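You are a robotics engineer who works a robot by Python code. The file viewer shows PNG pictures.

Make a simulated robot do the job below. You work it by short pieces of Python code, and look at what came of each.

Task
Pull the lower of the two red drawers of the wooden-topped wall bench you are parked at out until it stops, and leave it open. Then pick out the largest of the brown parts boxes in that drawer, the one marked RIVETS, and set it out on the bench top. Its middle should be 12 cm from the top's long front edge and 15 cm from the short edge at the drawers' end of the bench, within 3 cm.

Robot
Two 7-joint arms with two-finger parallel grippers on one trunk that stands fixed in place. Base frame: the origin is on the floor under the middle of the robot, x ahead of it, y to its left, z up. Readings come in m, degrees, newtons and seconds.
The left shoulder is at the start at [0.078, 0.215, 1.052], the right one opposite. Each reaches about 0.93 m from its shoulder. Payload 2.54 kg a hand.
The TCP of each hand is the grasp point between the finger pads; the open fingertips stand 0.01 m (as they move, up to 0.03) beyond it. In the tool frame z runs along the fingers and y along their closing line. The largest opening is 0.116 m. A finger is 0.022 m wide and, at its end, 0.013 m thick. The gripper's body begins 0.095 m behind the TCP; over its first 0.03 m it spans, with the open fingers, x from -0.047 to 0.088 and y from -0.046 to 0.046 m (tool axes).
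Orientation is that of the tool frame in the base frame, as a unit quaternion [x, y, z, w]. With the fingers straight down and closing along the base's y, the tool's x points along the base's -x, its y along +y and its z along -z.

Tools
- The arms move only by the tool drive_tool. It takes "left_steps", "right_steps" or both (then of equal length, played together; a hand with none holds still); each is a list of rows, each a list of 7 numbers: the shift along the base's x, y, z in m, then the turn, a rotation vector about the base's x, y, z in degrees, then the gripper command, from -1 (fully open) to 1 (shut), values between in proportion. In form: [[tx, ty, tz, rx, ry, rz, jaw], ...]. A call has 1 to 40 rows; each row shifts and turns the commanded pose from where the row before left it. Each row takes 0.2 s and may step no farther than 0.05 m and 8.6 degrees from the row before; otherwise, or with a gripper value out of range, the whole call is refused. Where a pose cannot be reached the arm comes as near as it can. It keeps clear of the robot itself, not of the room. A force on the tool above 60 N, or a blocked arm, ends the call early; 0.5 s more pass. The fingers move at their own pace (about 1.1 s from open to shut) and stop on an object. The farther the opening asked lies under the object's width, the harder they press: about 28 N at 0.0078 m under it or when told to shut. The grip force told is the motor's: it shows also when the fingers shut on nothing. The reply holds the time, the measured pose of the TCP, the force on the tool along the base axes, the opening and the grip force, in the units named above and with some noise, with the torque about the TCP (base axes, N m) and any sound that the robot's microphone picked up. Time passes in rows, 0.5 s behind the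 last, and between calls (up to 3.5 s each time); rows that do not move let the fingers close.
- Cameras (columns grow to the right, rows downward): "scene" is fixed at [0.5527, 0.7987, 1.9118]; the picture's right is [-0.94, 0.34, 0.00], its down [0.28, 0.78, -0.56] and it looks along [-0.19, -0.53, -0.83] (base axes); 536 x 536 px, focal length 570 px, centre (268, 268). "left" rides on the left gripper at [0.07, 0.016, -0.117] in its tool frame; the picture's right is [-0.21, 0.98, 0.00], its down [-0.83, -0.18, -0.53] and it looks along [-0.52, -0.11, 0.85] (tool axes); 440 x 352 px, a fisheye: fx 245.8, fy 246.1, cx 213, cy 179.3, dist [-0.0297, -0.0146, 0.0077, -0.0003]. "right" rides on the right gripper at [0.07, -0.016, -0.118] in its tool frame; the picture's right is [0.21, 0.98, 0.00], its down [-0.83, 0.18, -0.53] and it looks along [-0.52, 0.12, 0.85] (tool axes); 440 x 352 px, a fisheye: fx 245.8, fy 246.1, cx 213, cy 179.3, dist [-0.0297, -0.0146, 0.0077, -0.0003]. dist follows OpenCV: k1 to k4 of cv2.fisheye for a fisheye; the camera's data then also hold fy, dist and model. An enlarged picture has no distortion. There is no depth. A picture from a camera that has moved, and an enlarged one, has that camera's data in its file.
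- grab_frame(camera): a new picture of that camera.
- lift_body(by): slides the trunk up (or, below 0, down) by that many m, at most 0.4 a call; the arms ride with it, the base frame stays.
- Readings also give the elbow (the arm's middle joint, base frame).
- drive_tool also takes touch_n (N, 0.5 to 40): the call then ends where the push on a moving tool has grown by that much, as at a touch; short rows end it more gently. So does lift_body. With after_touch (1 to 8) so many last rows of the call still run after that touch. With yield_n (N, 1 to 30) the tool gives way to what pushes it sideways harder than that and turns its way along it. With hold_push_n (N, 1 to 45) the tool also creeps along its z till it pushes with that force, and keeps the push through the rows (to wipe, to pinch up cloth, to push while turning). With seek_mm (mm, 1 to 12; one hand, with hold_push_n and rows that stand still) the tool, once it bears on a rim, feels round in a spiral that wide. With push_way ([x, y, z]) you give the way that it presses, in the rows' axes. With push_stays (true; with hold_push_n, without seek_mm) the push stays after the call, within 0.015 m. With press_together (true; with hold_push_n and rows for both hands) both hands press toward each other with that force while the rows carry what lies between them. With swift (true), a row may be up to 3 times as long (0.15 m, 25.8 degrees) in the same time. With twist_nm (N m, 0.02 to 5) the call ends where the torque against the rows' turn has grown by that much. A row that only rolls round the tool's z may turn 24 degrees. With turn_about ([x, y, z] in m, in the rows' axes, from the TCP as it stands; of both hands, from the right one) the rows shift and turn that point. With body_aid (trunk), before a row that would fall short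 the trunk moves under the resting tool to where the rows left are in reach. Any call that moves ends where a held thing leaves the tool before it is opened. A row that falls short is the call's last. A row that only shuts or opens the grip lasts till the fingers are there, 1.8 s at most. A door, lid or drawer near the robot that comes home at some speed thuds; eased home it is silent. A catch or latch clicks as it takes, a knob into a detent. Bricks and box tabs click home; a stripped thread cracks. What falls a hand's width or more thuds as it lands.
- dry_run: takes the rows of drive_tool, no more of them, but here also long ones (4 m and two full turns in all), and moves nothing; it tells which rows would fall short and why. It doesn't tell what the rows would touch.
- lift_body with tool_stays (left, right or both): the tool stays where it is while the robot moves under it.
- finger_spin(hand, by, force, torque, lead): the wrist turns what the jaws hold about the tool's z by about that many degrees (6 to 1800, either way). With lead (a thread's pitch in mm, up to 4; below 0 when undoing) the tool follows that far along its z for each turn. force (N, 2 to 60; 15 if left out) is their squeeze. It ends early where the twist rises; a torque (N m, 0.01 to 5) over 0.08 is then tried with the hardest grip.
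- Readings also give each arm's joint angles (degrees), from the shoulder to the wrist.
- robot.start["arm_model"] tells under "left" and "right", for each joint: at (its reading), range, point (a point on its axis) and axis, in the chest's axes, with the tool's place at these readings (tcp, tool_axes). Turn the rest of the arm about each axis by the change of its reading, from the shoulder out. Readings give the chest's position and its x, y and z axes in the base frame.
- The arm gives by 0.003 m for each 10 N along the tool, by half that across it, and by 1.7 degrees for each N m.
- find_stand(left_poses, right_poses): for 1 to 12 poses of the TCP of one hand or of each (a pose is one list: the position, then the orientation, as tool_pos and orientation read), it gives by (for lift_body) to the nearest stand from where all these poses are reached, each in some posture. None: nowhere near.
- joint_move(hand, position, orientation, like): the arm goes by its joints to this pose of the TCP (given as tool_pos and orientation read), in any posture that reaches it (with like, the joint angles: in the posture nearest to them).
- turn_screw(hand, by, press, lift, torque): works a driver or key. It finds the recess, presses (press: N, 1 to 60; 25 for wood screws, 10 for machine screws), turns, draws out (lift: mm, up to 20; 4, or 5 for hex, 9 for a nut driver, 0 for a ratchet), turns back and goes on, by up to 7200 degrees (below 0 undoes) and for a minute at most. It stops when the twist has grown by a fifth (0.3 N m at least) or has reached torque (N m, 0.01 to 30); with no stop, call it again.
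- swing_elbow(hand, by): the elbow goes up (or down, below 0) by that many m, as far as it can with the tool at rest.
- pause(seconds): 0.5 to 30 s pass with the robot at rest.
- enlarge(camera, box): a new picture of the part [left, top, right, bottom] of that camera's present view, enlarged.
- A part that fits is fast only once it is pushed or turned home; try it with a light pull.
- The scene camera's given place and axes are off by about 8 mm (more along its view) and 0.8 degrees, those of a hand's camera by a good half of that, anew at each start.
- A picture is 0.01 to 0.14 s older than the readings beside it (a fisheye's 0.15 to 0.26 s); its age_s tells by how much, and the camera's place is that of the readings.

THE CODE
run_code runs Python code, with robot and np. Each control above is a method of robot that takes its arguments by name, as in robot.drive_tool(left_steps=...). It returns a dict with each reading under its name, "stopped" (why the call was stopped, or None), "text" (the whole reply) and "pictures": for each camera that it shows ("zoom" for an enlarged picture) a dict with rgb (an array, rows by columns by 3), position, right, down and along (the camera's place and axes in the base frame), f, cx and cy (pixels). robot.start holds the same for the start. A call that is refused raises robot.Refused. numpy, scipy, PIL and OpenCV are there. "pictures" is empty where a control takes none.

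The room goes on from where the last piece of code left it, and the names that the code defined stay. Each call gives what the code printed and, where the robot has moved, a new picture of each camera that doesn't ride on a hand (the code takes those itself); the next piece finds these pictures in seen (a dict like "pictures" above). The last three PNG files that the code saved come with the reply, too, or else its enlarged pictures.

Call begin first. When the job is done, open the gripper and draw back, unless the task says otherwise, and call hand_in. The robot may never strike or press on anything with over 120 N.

Request:
begin()

```text
The code runs in /workdir/runs/start0.
t: 0.0
left_tool_pos: [0.3378, 0.44, 1.2603]
left_orientation: [0.0, 1.0, 0.0, 0.0]
left_contact_force: [-0.7, 0.3, 0.2]
left_moment: [-0.02, 0.02, 0.0]
left_opening: 0.1163
left_grip_force: 0.1
left_joint angles: [145.1, -14.4, 83.5, 78.2, 37.0, 115.2, 100.2]
left_elbow: [0.274, 0.147, 1.3352]
right_tool_pos: [0.3325, 0.0051, 1.2594]
right_orientation: [0.0, 1.0, 0.0, 0.0]
right_contact_force: [0.8, 1.0, 0.1]
right_moment: [0.04, 0.0, 0.0]
right_opening: 0.116
right_grip_force: 0.1
right_joint angles: [151.9, 15.6, -92.7, 79.4, -31.2, 111.5, -105.6]
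right_elbow: [0.2413, -0.2933, 1.3558]
trunk travel left (down, up): [-0.289, 0.0]
chest position: [0.0483, 0.0013, 1.0525]
chest axes: [[1.0, 0.0002, 0.0], [-0.0002, 1.0, 0.0], [0.0, 0.0, 1.0]]
at 0 s; pictures: scene
```

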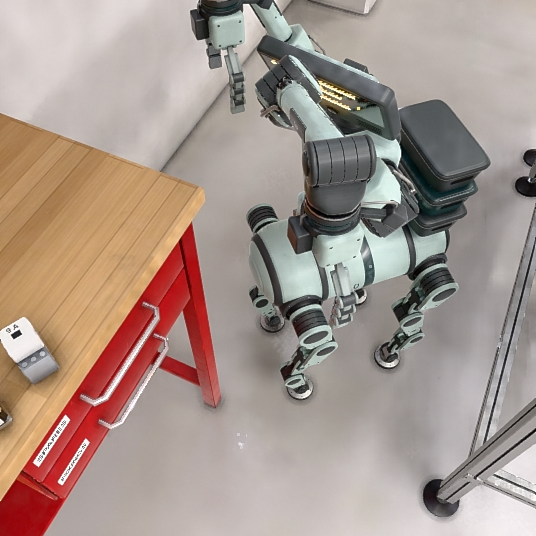

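```python
from PIL import Image
import json
print(robot.start.keys())
print(robot.start['arm_model'])
def save(p,name,scale=1):
    im=Image.fromarray(p['rgb'])
    if scale!=1: im=im.resize((int(im.width*scale),int(im.height*scale)),Image.LANCZOS)
    im.save(name)
L=robot.grab_frame(camera='left'); R=robot.grab_frame(camera='right')
print(L['text'])
print({k:v for k,v in L['pictures']['left'].items() if k!='rgb'})
print({k:v for k,v in robot.start['pictures']['scene'].items() if k!='rgb'})
save(L['pictures']['left'],'l.png',2); save(R['pictures']['right'],'r.png',2)
Z=robot.enlarge(camera='scene',box=[0,268,268,536]); save(Z['pictures']['zoom'],'z.png')
print({k:v for k,v in Z['pictures']['zoom'].items() if k!='rgb'},Z['pictures']['zoom']['rgb'].shape)
```

```text
dict_keys(['stopped', 'text', 't', 'left_tool_pos', 'left_orientation', 'left_contact_force', 'left_moment', 'left_opening', 'left_grip_force', 'left_joint angles', 'left_elbow', 'right_tool_pos', 'right_orientation', 'right_contact_force', 'right_moment', 'right_opening', 'right_grip_force', 'right_joint angles', 'right_elbow', 'trunk travel left (down, up)', 'chest position', 'chest axes', 'pictures', 'arm_model'])
{'left': {'at': [145.14, -14.44, 83.48, 78.18, 37.0, 115.16, 100.24], 'range': [[-66.0, 170.0], [-23.0, 147.0], [-147.0, 147.0], [2.0, 144.0], [-164.0, 164.0], [-115.0, 115.0], [-172.0, 172.0]], 'point': [[0.03, 0.1506, 0.0], [0.03, 0.215, 0.0], [0.0881, 0.1888, 0.0834], [0.2247, 0.1469, 0.2835], [0.2528, 0.235, 0.3442], [0.29, 0.4409, 0.4425], [0.29, 0.4409, 0.3875]], 'axis': [[0.0, -1.0, 0.0], [-0.8205, 0.0, 0.5716], [-0.5535, 0.2494, -0.7946], [-0.8314, -0.11, 0.5446], [-0.1608, -0.8907, -0.4253], [-0.9841, 0.1776, 0.0], [-0.0001, -0.0002, 1.0]], 'slides': [False, False, False, False, False,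 False, False], 'tcp': [0.29, 0.441, 0.2075], 'tool_axes': [[-1.0, -0.0001, -0.0001], [-0.0001, 1.0, 0.0002], [0.0001, 0.0002, -1.0]]}, 'right': {'at': [151.87, 15.65, -92.72, 79.42, -31.21, 111.54, -105.56], 'range': [[-66.0, 170.0], [-23.0, 147.0], [-147.0, 147.0], [2.0, 144.0], [-164.0, 164.0], [-115.0, 115.0], [-172.0, 172.0]], 'point': [[0.03, -0.1506, 0.0], [0.03, -0.215, 0.0], [0.0777, -0.2433, 0.0892], [0.1923, -0.2902, 0.3015], [0.2277, -0.2015, 0.3574], [0.2854, 0.0057, 0.4424], [0.2854, 0.0057, 0.3874]], 'axis': [[0.0, -1.0, 0.0], [0.8819, 0.0, -0.4714], [0.454, -0.2697, 0.8492], [-0.8749, 0.0458, 0.4822], [0.2494, 0.896, 0.3674], [-0.9634, 0.268, 0.0002], [-0.0001, 0.0003, -1.0]], 'slides': [False, False, False, False, False, False, False], 'tcp': [0.2853, 0.0057, 0.2074], 'tool_axes': [[-1.0, -0.0002, 0.0001], [-0.0002, 1.0, 0.0003], [-0.0001, 0.0003, -1.0]]}}
taken
{'position': array([0.268 , 0.4569, 1.3777]), 'right': array([ 2.160e-01,  9.764e-01, -1.000e-04]), 'down': array([ 0.8255, -0.1826,  0.5341]), 'along': array([ 0.5215, -0.1155, -0.8454]), 'f': 245.8, 'cx': 213.0, 'cy': 179.3, 'fy': 246.1, 'dist': array([-0.0297, -0.0146,  0.0077, -0.0003]), 'model': 'fisheye', 'age_s': 0.237}
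{'position': array([0.5527, 0.7987, 1.9118]), 'right': array([-0.9404,  0.3402,  0.    ]), 'down': array([ 0.2819,  0.7792, -0.5598]), 'along': array([-0.1904, -0.5264, -0.8286]), 'f': 570.0, 'cx': 268.0, 'cy': 268.0, 'age_s': 0.033}
{'position': array([0.5527, 0.7987, 1.9118]), 'right': array([-0.9404,  0.3402,  0.    ]), 'down': array([ 0.2819,  0.7792, -0.5598]), 'along': array([-0.1904, -0.5264, -0.8286]), 'f': 1140.0, 'cx': 536.0, 'cy': 0.0, 'age_s': 0.033} (536, 536, 3)
at 0 s; pictures: l.png, r.png, z.png
```

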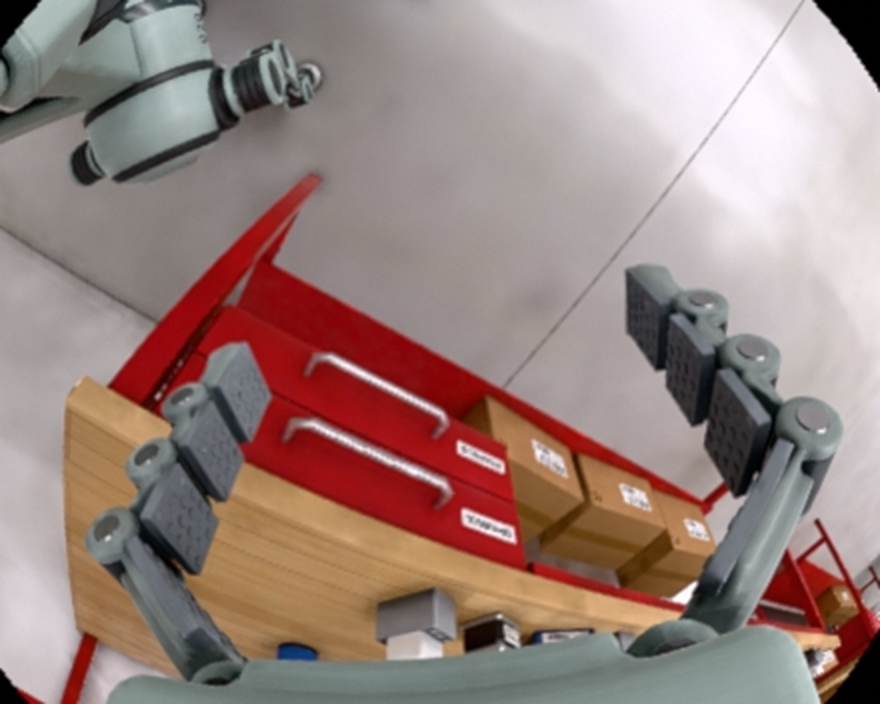

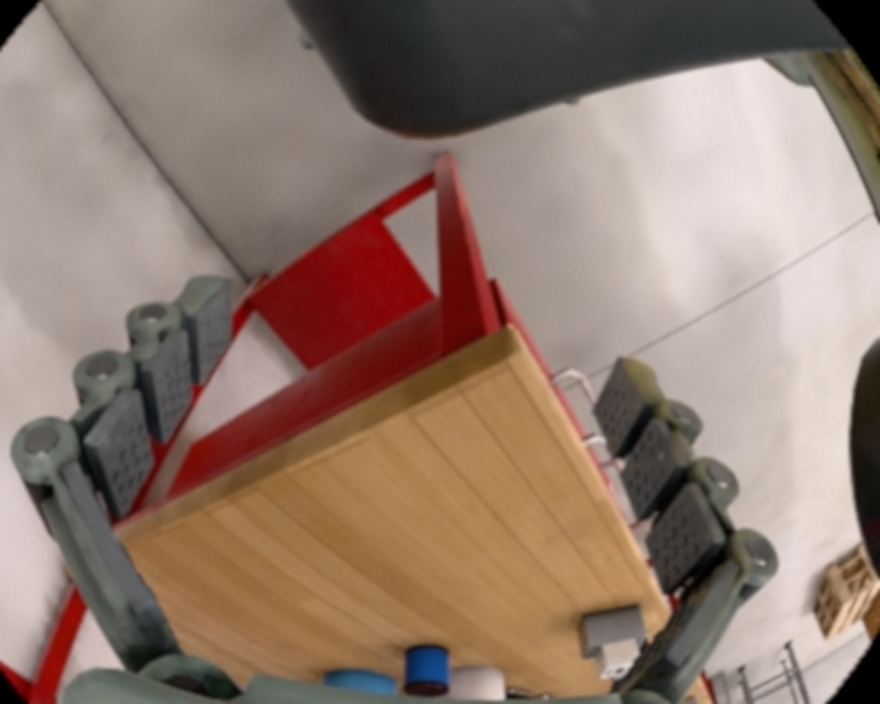

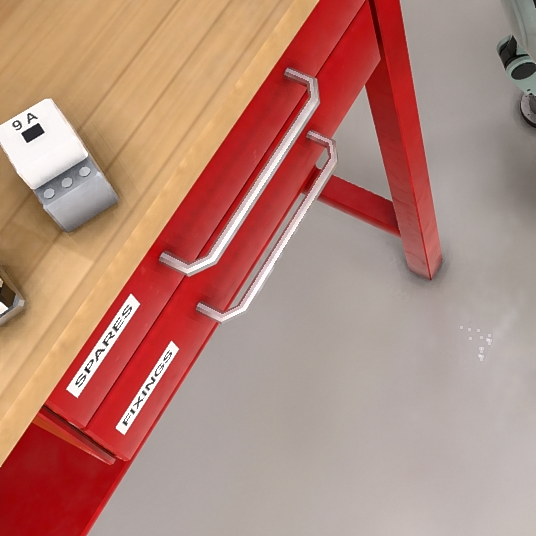

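```python
import cv2
from scipy.spatial.transform import Rotation as Rot
np.set_printoptions(precision=4,suppress=True)
def ray(p,u,v):
    if p.get('model')=='fisheye':
        K=np.array([[p['f'],0,p['cx']],[0,p['fy'],p['cy']],[0,0,1]])
        xd=(u-p['cx'])/p['f']; yd=(v-p['cy'])/p['fy']; td=np.hypot(xd,yd); th=td; k=p['dist']
        for i in range(30):
            th=td/(1+k[0]*th**2+k[1]*th**4+k[2]*th**6+k[3]*th**8)
        d=np.array([np.sin(th)*xd/max(td,1e-9),np.sin(th)*yd/max(td,1e-9),np.cos(th)])
    else:
        d=np.array([(u-p['cx'])/p['f'],(v-p['cy'])/p.get('fy',p['f']),1])
    w=d[0]*np.array(p['right'])+d[1]*np.array(p['down'])+d[2]*np.array(p['along'])
    return np.array(p['position']),w/np.linalg.norm(w)
def proj(p,X):
    d=np.array(X)-p['position']; x,y,z=d@p['right'],d@p['down'],d@p['along']
    if p.get('model')=='fisheye':
        r=np.hypot(x,y); th=np.arctan2(r,z); k=p['dist']; td=th*(1+k[0]*th**2+k[1]*th**4+k[2]*th**6+k[3]*th**8)
        return np.array([p['cx']+p['f']*td*x/max(r,1e-9),p['cy']+p['fy']*td*y/max(r,1e-9)])
    return np.array([p['cx']+p['f']*x/z,p['cy']+p.get('fy',p['f'])*y/z])
def tri(*obs):
    A=np.zeros((3,3));b=np.zeros(3);rs=[ray(*o) for o in obs]
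    for o,d in rs:
        M=np.eye(3)-np.outer(d,d);A+=M;b+=M@o
    X=np.linalg.solve(A,b)
    return X,np.array([np.linalg.norm(np.cross(X-o,d)) for o,d in rs])
def onz(p,u,v,z):
    o,d=ray(p,u,v); return o+d*(z-o[2])/d[2]
S0=robot.start['pictures']['scene'];L0=L['pictures']['left'];R0=R['pictures']['right'];Z0=Z['pictures']['zoom']
print('corner top',tri((S0,204,188),(L0,34,201),(R0,258,176)))
print('low handle near post',tri((Z0,310,135),(L0,153.5,187)))
print('low handle far post',tri((Z0,199,307),(L0,217,218)))
print('low handle near bend',tri((Z0,333,152),(L0,161,178.5)))
print('low handle far bend',tri((Z0,233,316),(L0,222,208)))
print('up handle near post',tri((Z0,288,73),(L0,142.5,220)))
print('up handle far post',tri((Z0,163,258),(L0,218,253)))
print('label fix',tri((Z0,148,388),(L0,240.5,228.5)))
print('label spares',tri((Z0,103,345),(L0,244.5,263)))
print('leg foot',tri((Z0,430,279),(L0,158,87),(R0,222,76)))
Za=robot.enlarge(camera='scene',box=[130,140,264,274])['pictures']['zoom'];save(Za,'a.png')
Zb=robot.enlarge(camera='left',box=[120,150,280,310])['pictures']['zoom'];save(Zb,'b.png')
print({k:v for k,v in Zb.items() if k!='rgb'},Zb['rgb'].shape)
```

```text
corner top (array([0.417 , 0.0815, 1.1012]), array([0.0086, 0.0065, 0.0032]))
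low handle near post (array([0.5855, 0.2168, 0.8537]), array([0.0099, 0.0099]))
low handle far post (array([0.7251, 0.3594, 0.8557]), array([0.0102, 0.0102]))
low handle near bend (array([0.5672, 0.2435, 0.8509]), array([0.0111, 0.0111]))
low handle far bend (array([0.6962, 0.3787, 0.8522]), array([0.0116, 0.0116]))
up handle near post (array([0.5867, 0.2168, 0.9823]), array([0.0085, 0.0085]))
up handle far post (array([0.7254, 0.361 , 0.9857]), array([0.0089, 0.0089]))
label fix (array([0.7818, 0.4185, 0.8559]), array([0.0105, 0.0105]))
label spares (array([0.7829, 0.4189, 0.9855]), array([0.0095, 0.0095]))
leg foot (array([ 0.4601,  0.0762, -0.0366]), array([0.0299, 0.0151, 0.0155]))
{'position': array([0.268 , 0.4569, 1.3777]), 'right': array([ 0.216 ,  0.9764, -0.0001]), 'down': array([ 0.8255, -0.1826,  0.5341]), 'along': array([ 0.5215, -0.1155, -0.8454]), 'f': 572.8, 'cx': 259.0, 'cy': 74.0, 'age_s': 0.237} (440, 440, 3)
at 0 s; pictures: a.png, b.png
```

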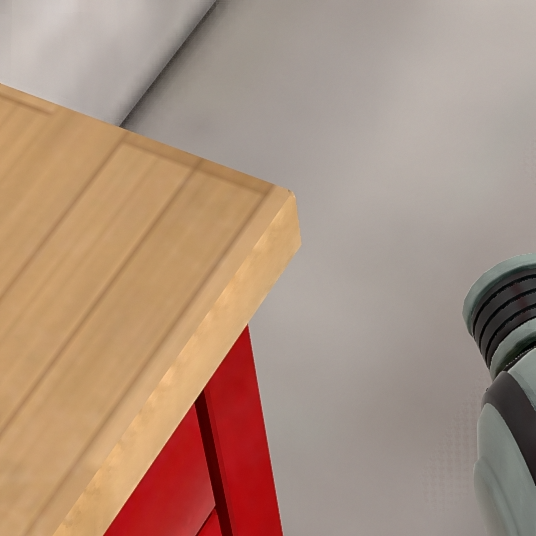

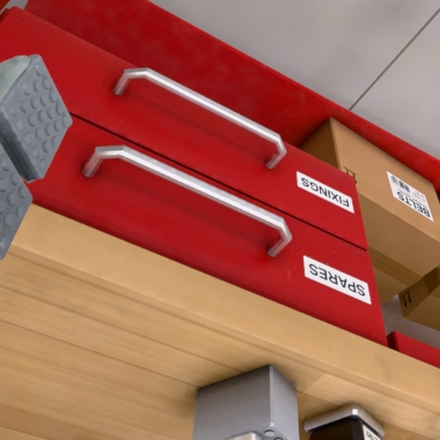

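```python
AM=robot.start['arm_model']
def fk(hand,q,chest=np.array([0.0483,0.0013,1.0525])):
    m=AM[hand];T=np.eye(4);pts=[]
    for i in range(7):
        p=np.array(m['point'][i]);a=np.array(m['axis'][i]);a=a/np.linalg.norm(a)
        pts.append(T[:3,:3]@p+T[:3,3]+chest)
        Ri=Rot.from_rotvec(a*np.radians(q[i]-m['at'][i])).as_matrix();Ti=np.eye(4);Ti[:3,:3]=Ri;Ti[:3,3]=p-Ri@p;T=T@Ti
    tcp=T[:3,:3]@np.array(m['tcp'])+T[:3,3]+chest
    Rt=T[:3,:3]@np.array(m['tool_axes']).T
    return tcp,Rt,np.array(pts)
ang=np.radians(45.7);t=np.array([np.cos(ang),np.sin(ang),0]);n=np.array([-t[1],t[0],0]);ez=np.array([0,0,1.])
def Rz_x(z,x):
    z=np.array(z,float);z/=np.linalg.norm(z);x=np.array(x,float);x=x-z*(x@z);x/=np.linalg.norm(x)
    return Rot.from_matrix(np.array([x,np.cross(z,x),z]).T)
def Rgrasp(a,sgn=-1):
    a=np.radians(a);return Rz_x(-n*np.cos(a)-ez*np.sin(a),sgn*t)
ST=robot.start
def state():
    return ST
def rows_to(p0,R0_,p1,R1,jaw,step=0.03,dstep=6,nmin=1):
    dp=np.array(p1)-p0;rv=np.degrees((R1*R0_.inv()).as_rotvec())
    k=int(max(nmin,np.ceil(np.linalg.norm(dp)/step),np.ceil(np.linalg.norm(rv)/dstep)))
    return [list(dp/k)+list(rv/k)+[jaw] for i in range(k)]
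H=np.array([0.632,0.311,0.852])
p0=np.array(ST['left_tool_pos']);Rc=Rot.from_quat(ST['left_orientation'])
for a in (0,20,35,45):
    Rg=Rgrasp(a);zt=Rg.as_matrix()[:,2]
    rows=rows_to(p0,Rc,H-0.12*zt,Rg,-1,step=0.08,dstep=15)+rows_to(H-0.12*zt,Rg,H,Rg,-1,0.06)+rows_to(H,Rg,H+0.45*n,Rg,1,0.05)
    r=robot.dry_run(left_steps=rows);print(a,len(rows),r['text'])
```

```text
0 18 every row is in reach
20 17 every row is in reach
35 17 every row is in reach
45 18 every row is in reach
at 0 s; pictures: scene
```

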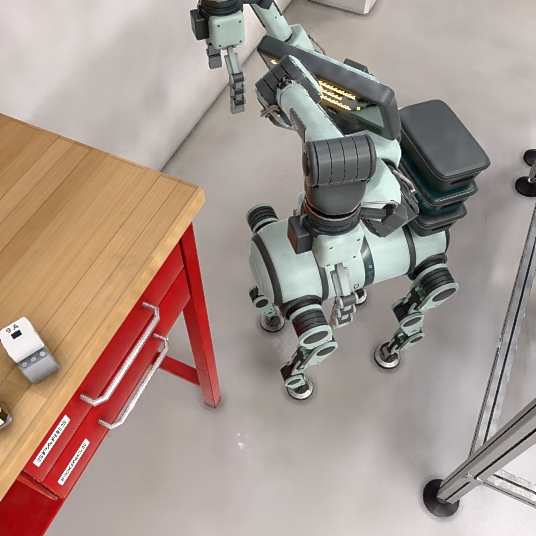

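```python
CMD={'left':[np.array(ST['left_tool_pos']),Rot.from_quat(ST['left_orientation'])],'right':[np.array(ST['right_tool_pos']),Rot.from_quat(ST['right_orientation'])]}
def brief(r,hand='left'):
    print('t',r['t'],'stopped',r['stopped'],'| pos',r[hand+'_tool_pos'],'q',r[hand+'_orientation'],'F',r[hand+'_contact_force'],'M',r[hand+'_moment'],'open',r[hand+'_opening'],'grip',r[hand+'_grip_force'],'\n   J',r[hand+'_joint angles'],'elbow',r[hand+'_elbow'],'chest',r['chest position'])
    extra=[l for l in r['text'].split('\n') if not any(l.startswith(k) for k in ('left_','right_','t:','chest','trunk'))]
    if extra: print('   ',extra)
def pose(hand='left'):
    return np.array(ST[hand+'_tool_pos']),Rot.from_quat(ST[hand+'_orientation'])
def drive(rows,hand='left',**kw):
    global ST
    r=robot.drive_tool(**{hand+'_steps':[[float(x) for x in row] for row in rows]},**kw);ST=r;brief(r,hand);return r
def goto(p,Rg,jaw,hand='left',step=0.03,dstep=6,**kw):
    p0,R0_=pose(hand)
    return drive(rows_to(p0,R0_,p,Rg,jaw,step,dstep),hand,**kw)
PICS={}
def snap(name,cam='left',scale=2):
    p=robot.grab_frame(camera=cam)['pictures'][cam];p['tool']=pose(cam) if cam!='scene' else None;PICS[name]=p;save(p,name+'.png',scale);return p
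Rg=Rgrasp(25);zt=Rg.as_matrix()[:,2]
PICS['L0']=L0;L0['tool']=pose()
goto(np.array([0.42,0.53,1.12]),Rgrasp(50),-1)
robot.pause(seconds=0.5);snap('L1')
goto(H-0.2*zt,Rg,-1)
robot.pause(seconds=0.5);snap('L2')
```

```text
t 2.7 stopped None | pos [0.4206, 0.5308, 1.1183] q [-0.363, 0.866, -0.316, 0.132] F [0.3, 0.0, -0.9] M [0.02, -0.01, 0.0] open 0.1163 grip 0.1 
   J [147.6, 11.1, 100.7, 83.5, 62.1, 105.4, 143.9] elbow [0.2635, 0.3011, 1.3387] chest [0.0483, 0.0011, 1.0525]
    ["left joints allow a turn about the tool's z of: [330.0, -30.0]"]
t 5.3 stopped None | pos [0.5021, 0.4377, 0.937] q [-0.329, 0.777, -0.494, 0.209] F [0.5, 0.4, -0.1] M [0.03, 0.02, 0.02] open 0.1163 grip 0.1 
   J [137.6, 20.4, 126.1, 103.5, 83.5, 92.0, 122.2] elbow [0.3062, 0.3539, 1.2846] chest [0.048, -0.0002, 1.0524]
    ["left joints allow a turn about the tool's z of: [310.0, -50.0]"]
at 6 s; pictures: scene, L1.png, L2.png
```

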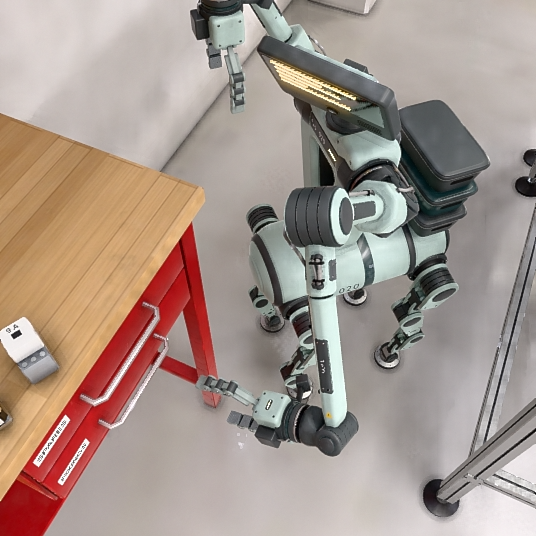

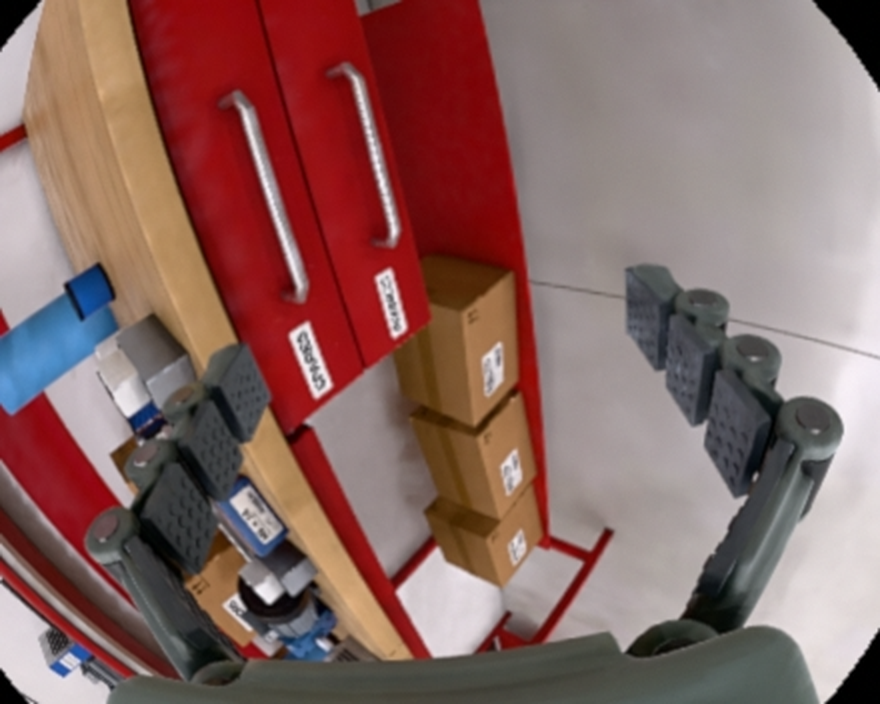

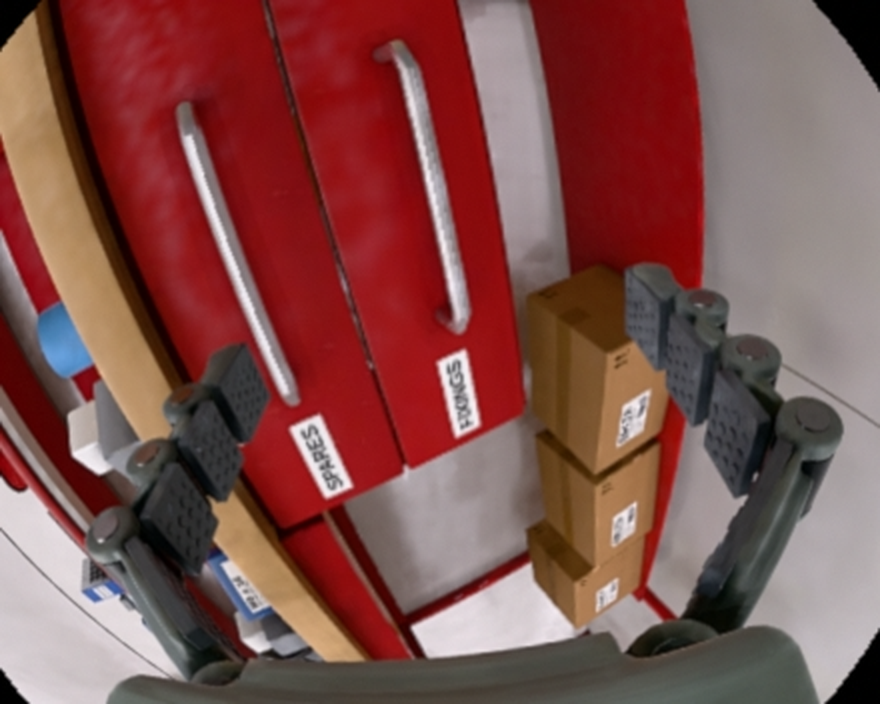

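```python
from PIL import ImageDraw
def crop(p,box,s=6,grid=10):
    im=Image.fromarray(p['rgb']).crop(box);im=im.resize((im.width*s,im.height*s),Image.BICUBIC);d=ImageDraw.Draw(im)
    for u in range(int(np.ceil(box[0]/grid))*grid,box[2],grid):
        x=(u-box[0])*s;d.line([x,0,x,6],fill=(0,255,255));d.text((x+2,6),str(u),fill=(0,255,255))
    for v in range(int(np.ceil(box[1]/grid))*grid,box[3],grid):
        y=(v-box[1])*s;d.line([0,y,6,y],fill=(0,255,255));d.text((8,y-4),str(v),fill=(0,255,255))
    return im
crop(PICS['L0'],(130,165,280,300),6).save('a.png')
crop(PICS['L1'],(100,20,230,225),5).save('b.png')
crop(PICS['L2'],(80,10,280,275),4).save('c.png')
```

```text
at 6 s; pictures: a.png, b.png, c.png
```

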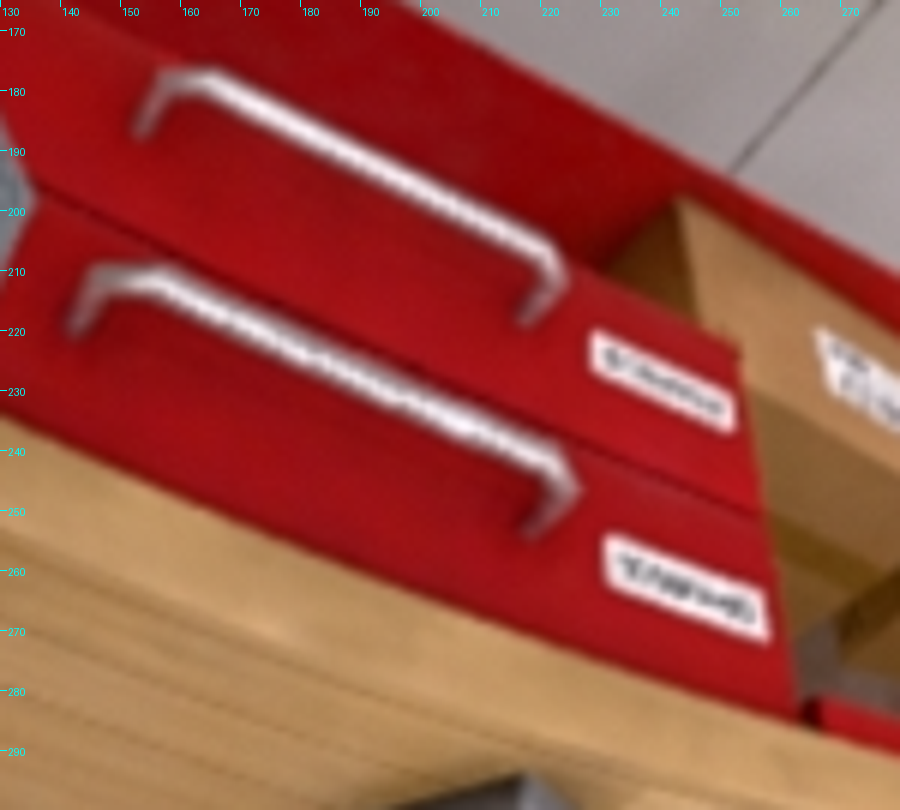

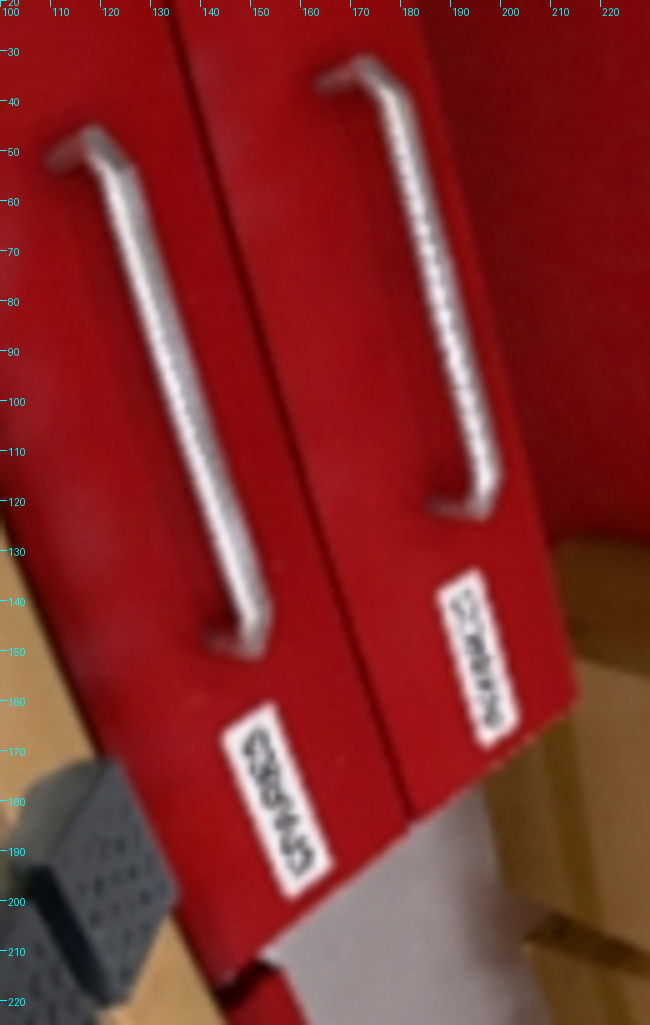

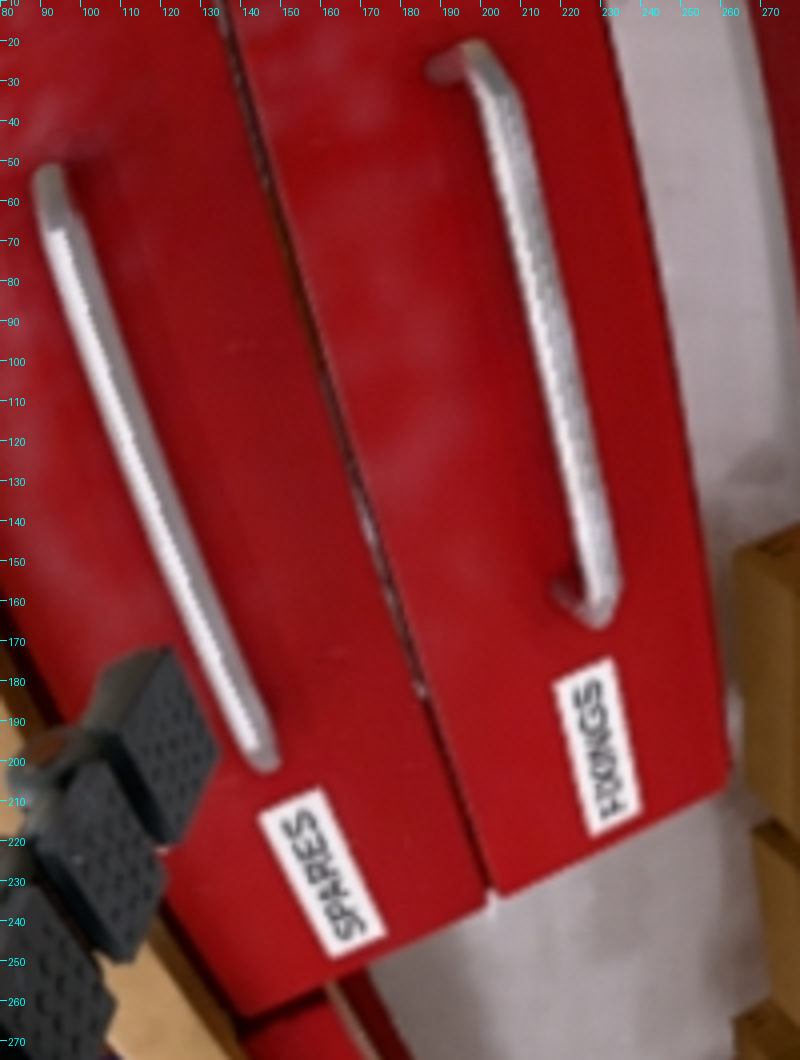

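```python
from scipy.optimize import least_squares
PICS['Z0']=Z0;PICS['S0']=S0;PICS['R0']=R0;PICS['Za']=Za
def c0(x,y):return ('L0',130+x/6,165+y/6)
def c1(x,y):return ('L1',100+x/5,20+y/5)
def c2(x,y):return ('L2',80+x/4,10+y/4)
OBS={
'fixNT':[c0(589,366),c1(436,590),c2(553,683),('Z0',171,341)],
'fixNB':[c0(594,329),c1(477,568),c2(611,657),('Z0',179,349)],
'fixFT':[c0(735,434),c1(484,749),c2(592,838),('Z0',116,428)],
'fixFB':[c0(735,397),c1(520,726),c2(642,812),('Z0',124,435)],
'spNT':[c0(603,577),c1(222,736),c2(259,815),('Z0',131,293)],
'spNB':[c0(606,533),c1(271,703),c2(320,787),('Z0',140,302)],
'spFT':[c0(770,645),c1(289,900),c2(334,959),('Z0',67,389)],
'spFB':[c0(767,602),c1(334,868),c2(386,935),('Z0',77,398)],
'lpN':[c0(141,132),c1(323,85),c2(438,71),('Z0',311,135)],
'lpF':[c0(524,319),c1(437,505),c2(565,591),('Z0',200,308)],
'lbN':[c0(208,80),c1(397,102),c2(499,95),('Z0',331,162)],
'lbF':[c0(547,250),c1(486,478),c2(604,584),('Z0',242,309)],
'drFB':[c0(742,350),c1(580,698),c2(730,785),('Z0',130,461)],
'corner':[('L0',34,201),('Za',294,192),('R0',258,176)],
}
CAMOF={'Z0':'scene','S0':'scene','Za':'scene','R0':'right'}
def camof(nm):return CAMOF.get(nm,'left' if nm.startswith('L') else 'right' if nm.startswith('R') else 'scene')
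def corr(p,c):
    B=np.array([p['right'],p['down'],p['along']]).T
    B2=B@Rot.from_rotvec(c[3:]).as_matrix();q=dict(p);q['position']=p['position']+B@c[:3];q['right'],q['down'],q['along']=B2.T;return q
def bundle(OBS,verbose=True):
    names=list(OBS);X0=np.array([tri(*[(PICS[o[0]],o[1],o[2]) for o in OBS[k]])[0] for k in names])
    cams=['left','right','scene'];sig={'left':[.003]*3+[.006]*3,'right':[.003]*3+[.006]*3,'scene':[.006,.006,.012]+[.01]*3}
    def f(x):
        C={c:x[6*i:6*i+6] for i,c in enumerate(cams)};X=x[18:].reshape(-1,3);res=[];cache={}
        for k,Xk in zip(names,X):
            for o in OBS[k]:
                if o[0] not in cache:cache[o[0]]=corr(PICS[o[0]],C[camof(o[0])])
                p=cache[o[0]];s=max(0.7,p['f']/500)
                res+=list((proj(p,Xk)-np.array(o[1:3]))/s)
        for c in cams:res+=list(C[c]/np.array(sig[c]))
        return np.array(res)
    s=least_squares(f,np.r_[np.zeros(18),X0.ravel()],loss='soft_l1',x_scale=0.01)
    C={c:s.x[6*i:6*i+6] for i,c in enumerate(cams)};X=dict(zip(names,s.x[18:].reshape(-1,3)))
    if verbose:
        print('rms',np.sqrt(np.mean(s.fun**2)));
        for c in cams:print(c,C[c][:3],np.degrees(C[c][3:]))
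        for k in names:print(k,X[k],'t,n: %.4f %.4f'%(X[k]@t,X[k]@n),[round(float(np.linalg.norm(proj(corr(PICS[o[0]],C[camof(o[0])]),X[k])-np.array(o[1:3]))),1) for o in OBS[k]])
    return C,X
CAL,X=bundle(OBS)
```

```text
rms 0.5051503841049062
left [0.0003 0.0002 0.0009] [-0.2309 -0.1738  0.1244]
right [ 0.0006 -0.0002 -0.0001] [ 0.016   0.0441 -0.0024]
scene [ 0.0014  0.0024 -0.0103] [-0.5537  0.4343 -0.1734]
fixNT [0.7529 0.3941 0.8657] t,n: 0.8079 -0.2636 [1.0, 0.6, 0.6, 2.0]
fixNB [0.7525 0.395  0.8389] t,n: 0.8083 -0.2627 [0.5, 0.2, 0.1, 0.8]
fixFT [0.813  0.4563 0.8663] t,n: 0.8944 -0.2632 [0.3, 0.2, 0.3, 0.2]
fixFB [0.8139 0.457  0.8394] t,n: 0.8955 -0.2633 [0.5, 0.3, 0.3, 1.3]
spNT [0.7529 0.3948 0.9954] t,n: 0.8084 -0.2631 [1.3, 0.3, 0.2, 0.7]
spNB [0.7529 0.3947 0.969 ] t,n: 0.8083 -0.2631 [0.2, 0.1, 0.1, 1.1]
spFT [0.8138 0.4562 0.9961] t,n: 0.8948 -0.2638 [0.8, 0.3, 0.4, 1.2]
spFB [0.8141 0.4567 0.9699] t,n: 0.8954 -0.2637 [1.3, 0.3, 0.3, 0.8]
lpN [0.5828 0.2256 0.8535] t,n: 0.5685 -0.2595 [0.3, 0.3, 0.3, 0.6]
lpF [0.725  0.368  0.8527] t,n: 0.7698 -0.2619 [0.6, 0.4, 0.5, 0.3]
lbN [0.5678 0.2616 0.8497] t,n: 0.5838 -0.2236 [0.5, 0.9, 0.4, 2.8]
lbF [0.6878 0.3827 0.8517] t,n: 0.7542 -0.2249 [0.9, 0.4, 0.3, 0.3]
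drFB [0.825  0.4645 0.7897] t,n: 0.9087 -0.2661 [1.2, 0.3, 0.3, 1.2]
corner [0.4162 0.0858 1.098 ] t,n: 0.3521 -0.2379 [0.2, 1.6, 0.0]
at 6 s; pictures: none, as the robot has not moved
```

```python
ang=np.radians(45.2);t=np.array([np.cos(ang),np.sin(ang),0]);n=np.array([-t[1],t[0],0])
H=np.array([0.628,0.322,0.852])
Rg=Rgrasp(20);zt=Rg.as_matrix()[:,2]
goto(H-0.08*zt,Rg,0.1,step=0.02)
robot.pause(seconds=0.6);p=snap('L3')
pc=corr(p,CAL['left'])
im=Image.open('L3.png');d=ImageDraw.Draw(im)
for P,col in ((H,'yellow'),(X['lbN'],'cyan'),(X['lbF'],'cyan'),(pose()[0],'lime'),(pose()[0]+0.03*zt,'lime')):
    u,v=proj(pc,P)*2;d.ellipse([u-3,v-3,u+3,v+3],outline=col)
im.save('L3.png')
Z=robot.enlarge(camera='scene',box=[90,280,290,480])['pictures']['zoom'];save(Z,'z.png')
```

```text
t 7.4 stopped None | pos [0.5747, 0.3747, 0.8804] q [-0.315, 0.756, -0.529, 0.222] F [0.0, -0.3, -0.5] M [0.0, 0.01, 0.01] open 0.052 grip 0.2 
   J [125.6, 17.8, 139.7, 100.4, 97.6, 89.5, 119.2] elbow [0.3562, 0.3335, 1.2291] chest [0.048, 0.0001, 1.0525]
    ["left joints allow a turn about the tool's z of: [300.0, -50.0]"]
at 8 s; pictures: scene, L3.png, z.png
```

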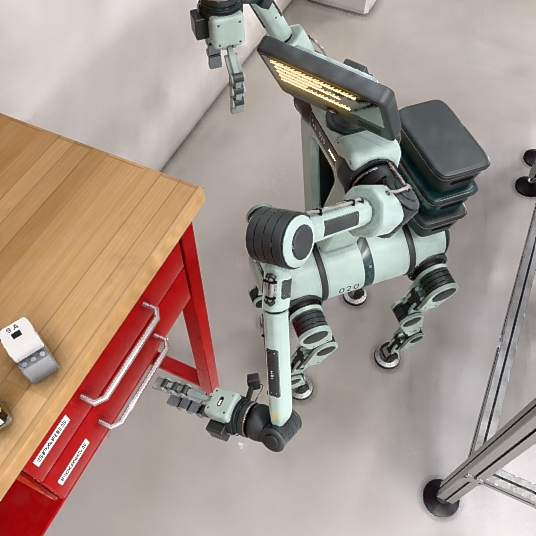

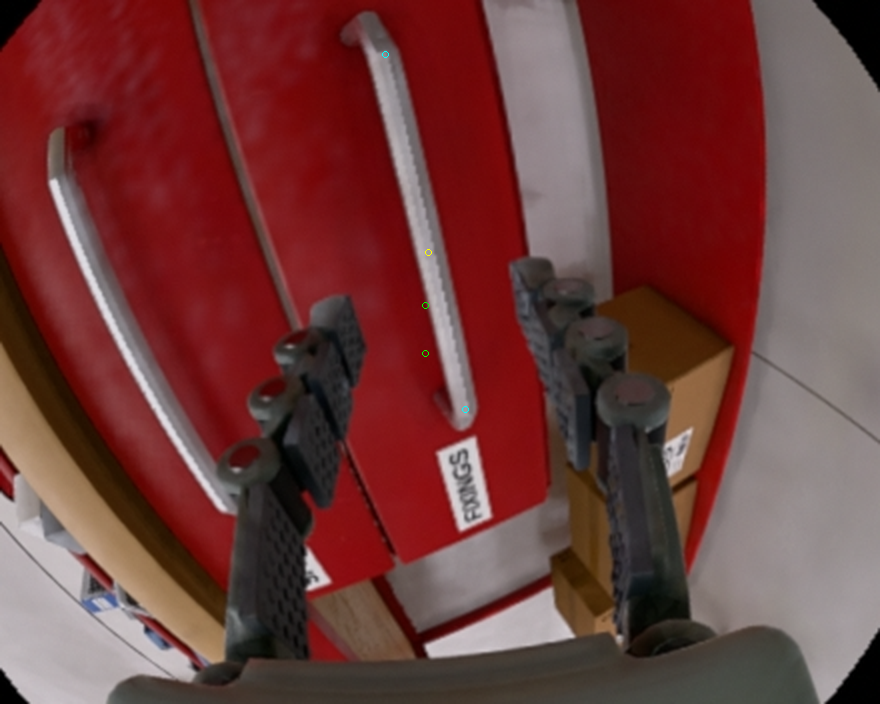

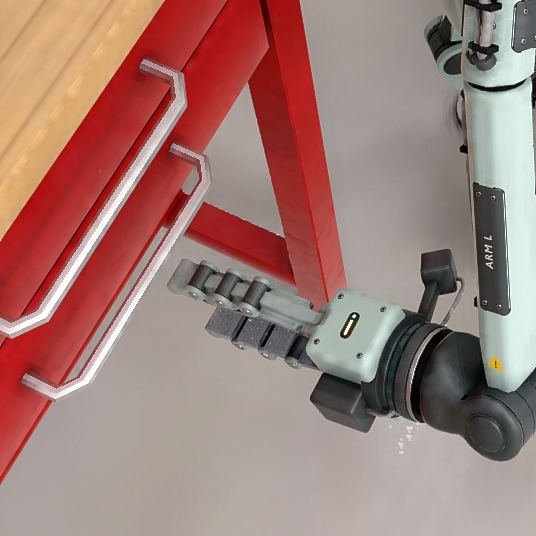

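```python
goto(H-0.006*zt,Rg,0.1,step=0.01,touch_n=6)
robot.pause(seconds=0.5);p=snap('L4')
Z=robot.enlarge(camera='scene',box=[80,300,230,450])['pictures']['zoom'];save(Z,'z.png')
```

```text
t 11.3 stopped None | pos [0.6231, 0.3256, 0.8517] q [-0.315, 0.756, -0.53, 0.221] F [0.0, -0.2, -0.6] M [0.0, 0.06, 0.02] open 0.052 grip 0.0 
   J [115.5, 6.2, 140.0, 97.2, 112.3, 92.7, 123.2] elbow [0.4, 0.2651, 1.188] chest [0.0484, -0.0, 1.0516]
    ["left joints allow a turn about the tool's z of: [310.0, -50.0]"]
at 12 s; pictures: scene, L4.png, z.png
```

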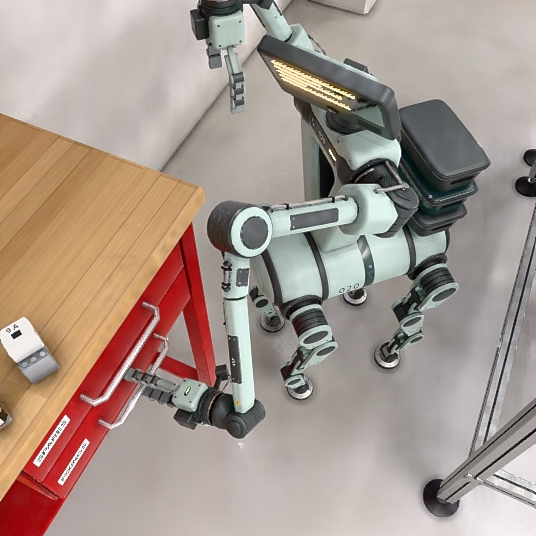

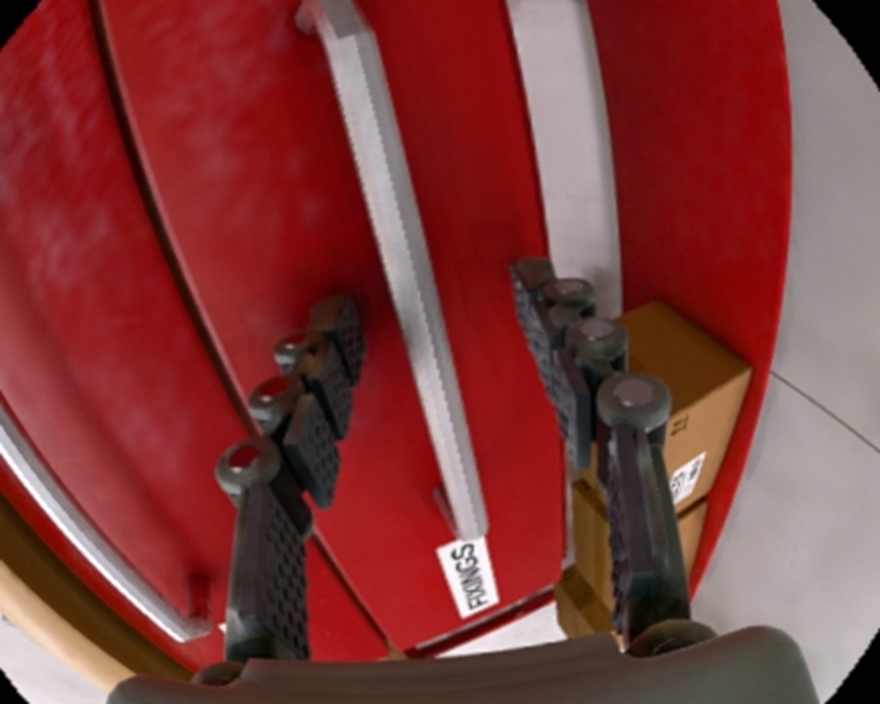

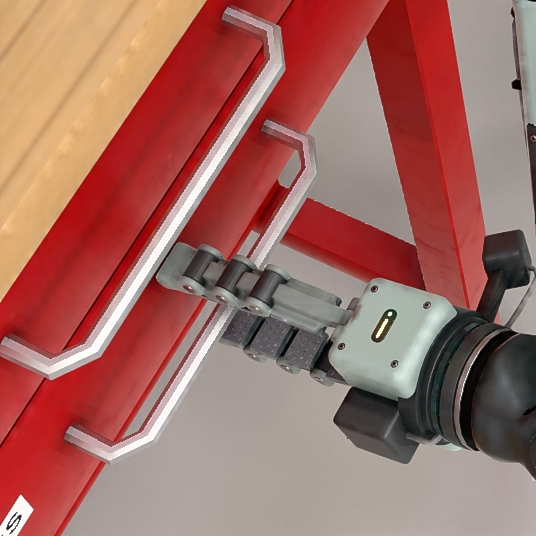

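```python
drive([[0,0,0,0,0,0,1]]*4)
p=snap('L5')
Pgrip=pose()[0]
drive([list(0.005*n)+[0,0,0,1]]*8,touch_n=30)
p=snap('L6')
```

```text
t 13.6 stopped None | pos [0.6238, 0.324, 0.8552] q [-0.314, 0.756, -0.53, 0.223] F [2.7, -0.2, 3.8] M [-0.02, 0.0, 0.01] open 0.0092 grip 27.8 
   J [115.7, 6.2, 140.0, 97.2, 112.3, 92.8, 123.3] elbow [0.3977, 0.2648, 1.1882] chest [0.0481, -0.0002, 1.0516]
    ["left joints allow a turn about the tool's z of: [310.0, -50.0]"]
t 15.6 stopped None | pos [0.5981, 0.3529, 0.8547] q [-0.313, 0.755, -0.531, 0.223] F [1.8, -2.2, 3.9] M [0.02, 0.0, -0.01] open 0.0092 grip 27.3 
   J [115.7, 9.5, 137.2, 98.5, 109.3, 96.2, 121.0] elbow [0.3934, 0.2864, 1.19] chest [0.048, -0.0002, 1.0516]
    ["left joints allow a turn about the tool's z of: [300.0, -50.0]"]
at 16 s; pictures: scene, L5.png, L6.png
```

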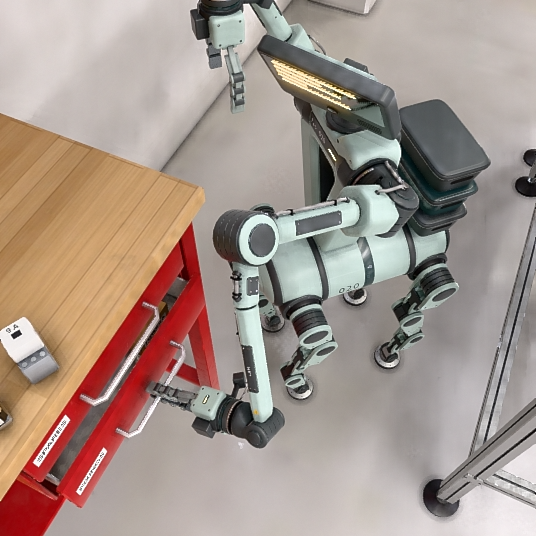

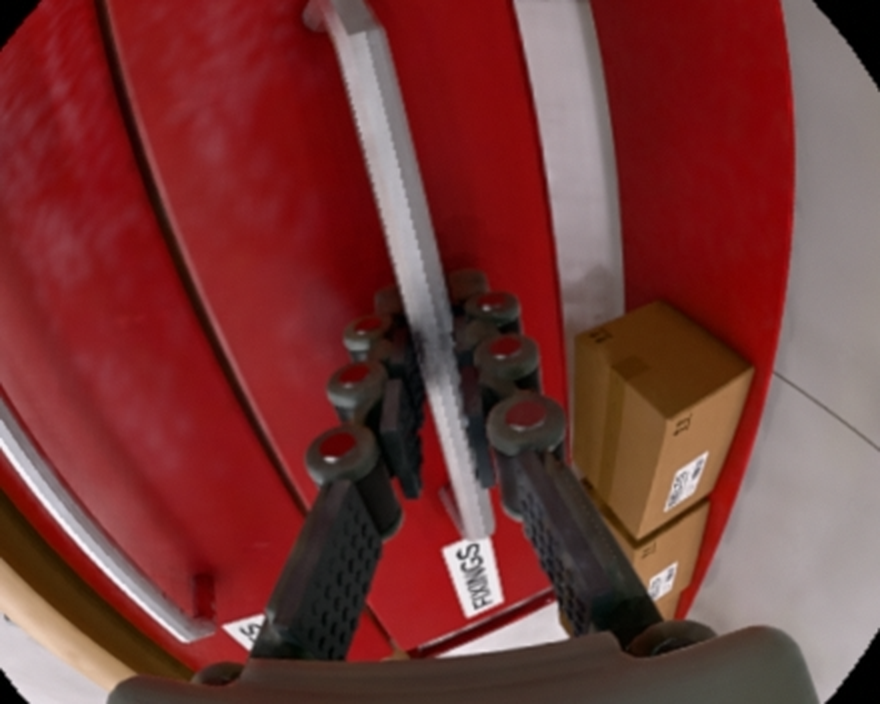

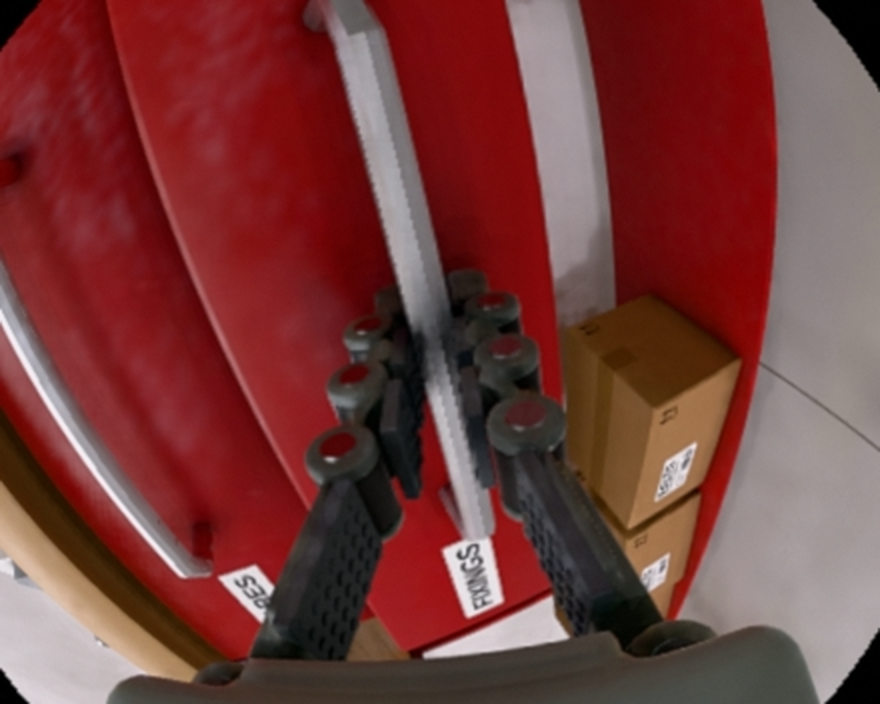

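```python
r=drive([list(0.005*n+np.array([0,0,0.0002]))+[0,0,0,1]]*6+[list(0.005*n)+[0,0,0,1]]*26,touch_n=12)
d=pose()[0]-Pgrip;print('travel',d@n,d@t,d[2])
p=snap('L7')
```

```text
t 22.4 stopped None | pos [0.485, 0.4647, 0.8561] q [-0.314, 0.756, -0.53, 0.221] F [2.1, 0.3, 1.7] M [-0.09, -0.01, -0.01] open 0.0092 grip 27.7 
   J [118.8, 28.0, 128.4, 96.1, 92.1, 103.6, 112.8] elbow [0.3455, 0.3907, 1.1882] chest [0.0483, -0.0, 1.0518]
    ["left joints allow a turn about the tool's z of: [280.0, -50.0]"]
travel 0.1976304515731469 0.0020333742877415486 0.0009000000000000119
at 22 s; pictures: scene, L7.png
```

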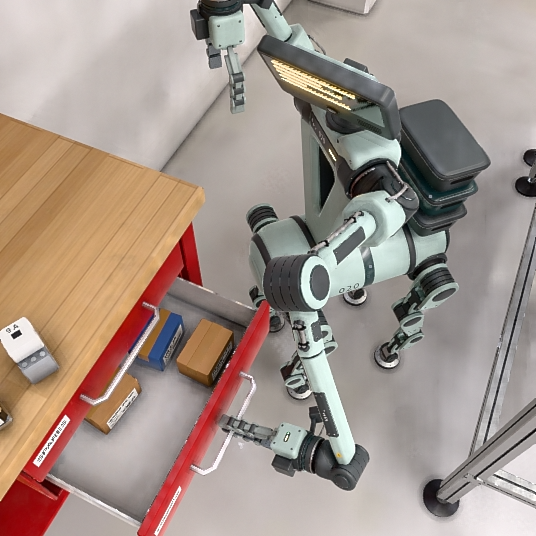

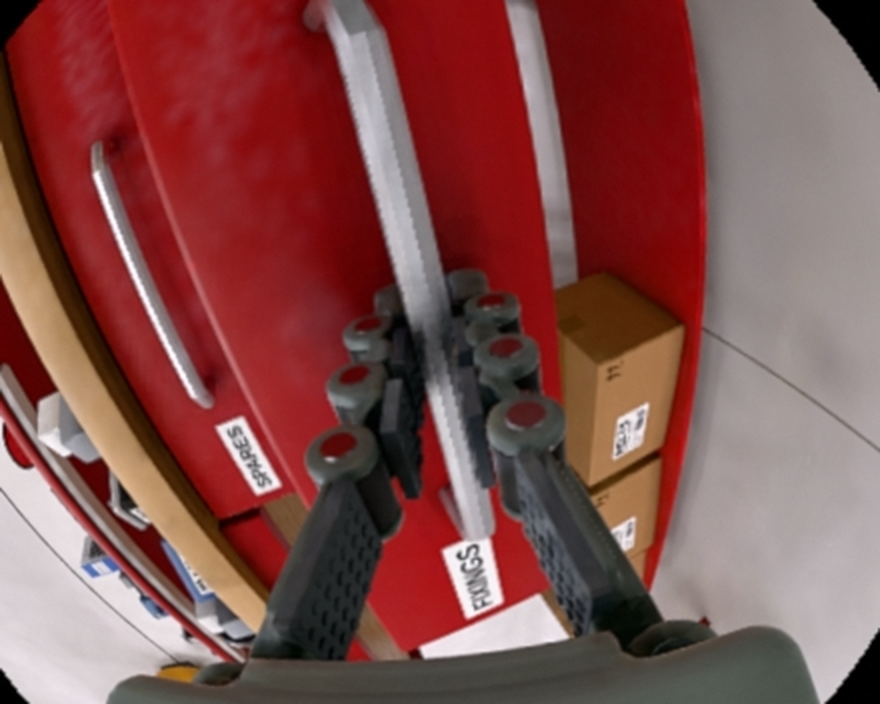

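```python
print(robot.dry_run(left_steps=[list(0.01*n)+[0,0,0,1]]*30)['text'])
r=drive([list(0.004*n)+[0,0,0,1]]*35,touch_n=10)
d=pose()[0]-Pgrip;print('travel',d@n,d@t,d[2])
p=snap('L8')
```

```text
every row is in reach
t 29.9 stopped None | pos [0.3864, 0.5615, 0.8559] q [-0.314, 0.756, -0.53, 0.22] F [1.3, -3.2, -0.4] M [-0.01, 0.01, -0.18] open 0.0092 grip 28.0 
   J [132.0, 49.5, 122.3, 84.0, 71.3, 101.4, 113.6] elbow [0.2473, 0.49, 1.1884] chest [0.0486, 0.0004, 1.0541]
    ["left joints allow a turn about the tool's z of: [300.0, -60.0]"]
travel 0.33580271772012377 0.001242888482066364 0.0007000000000000339
at 30 s; pictures: scene, L8.png
```

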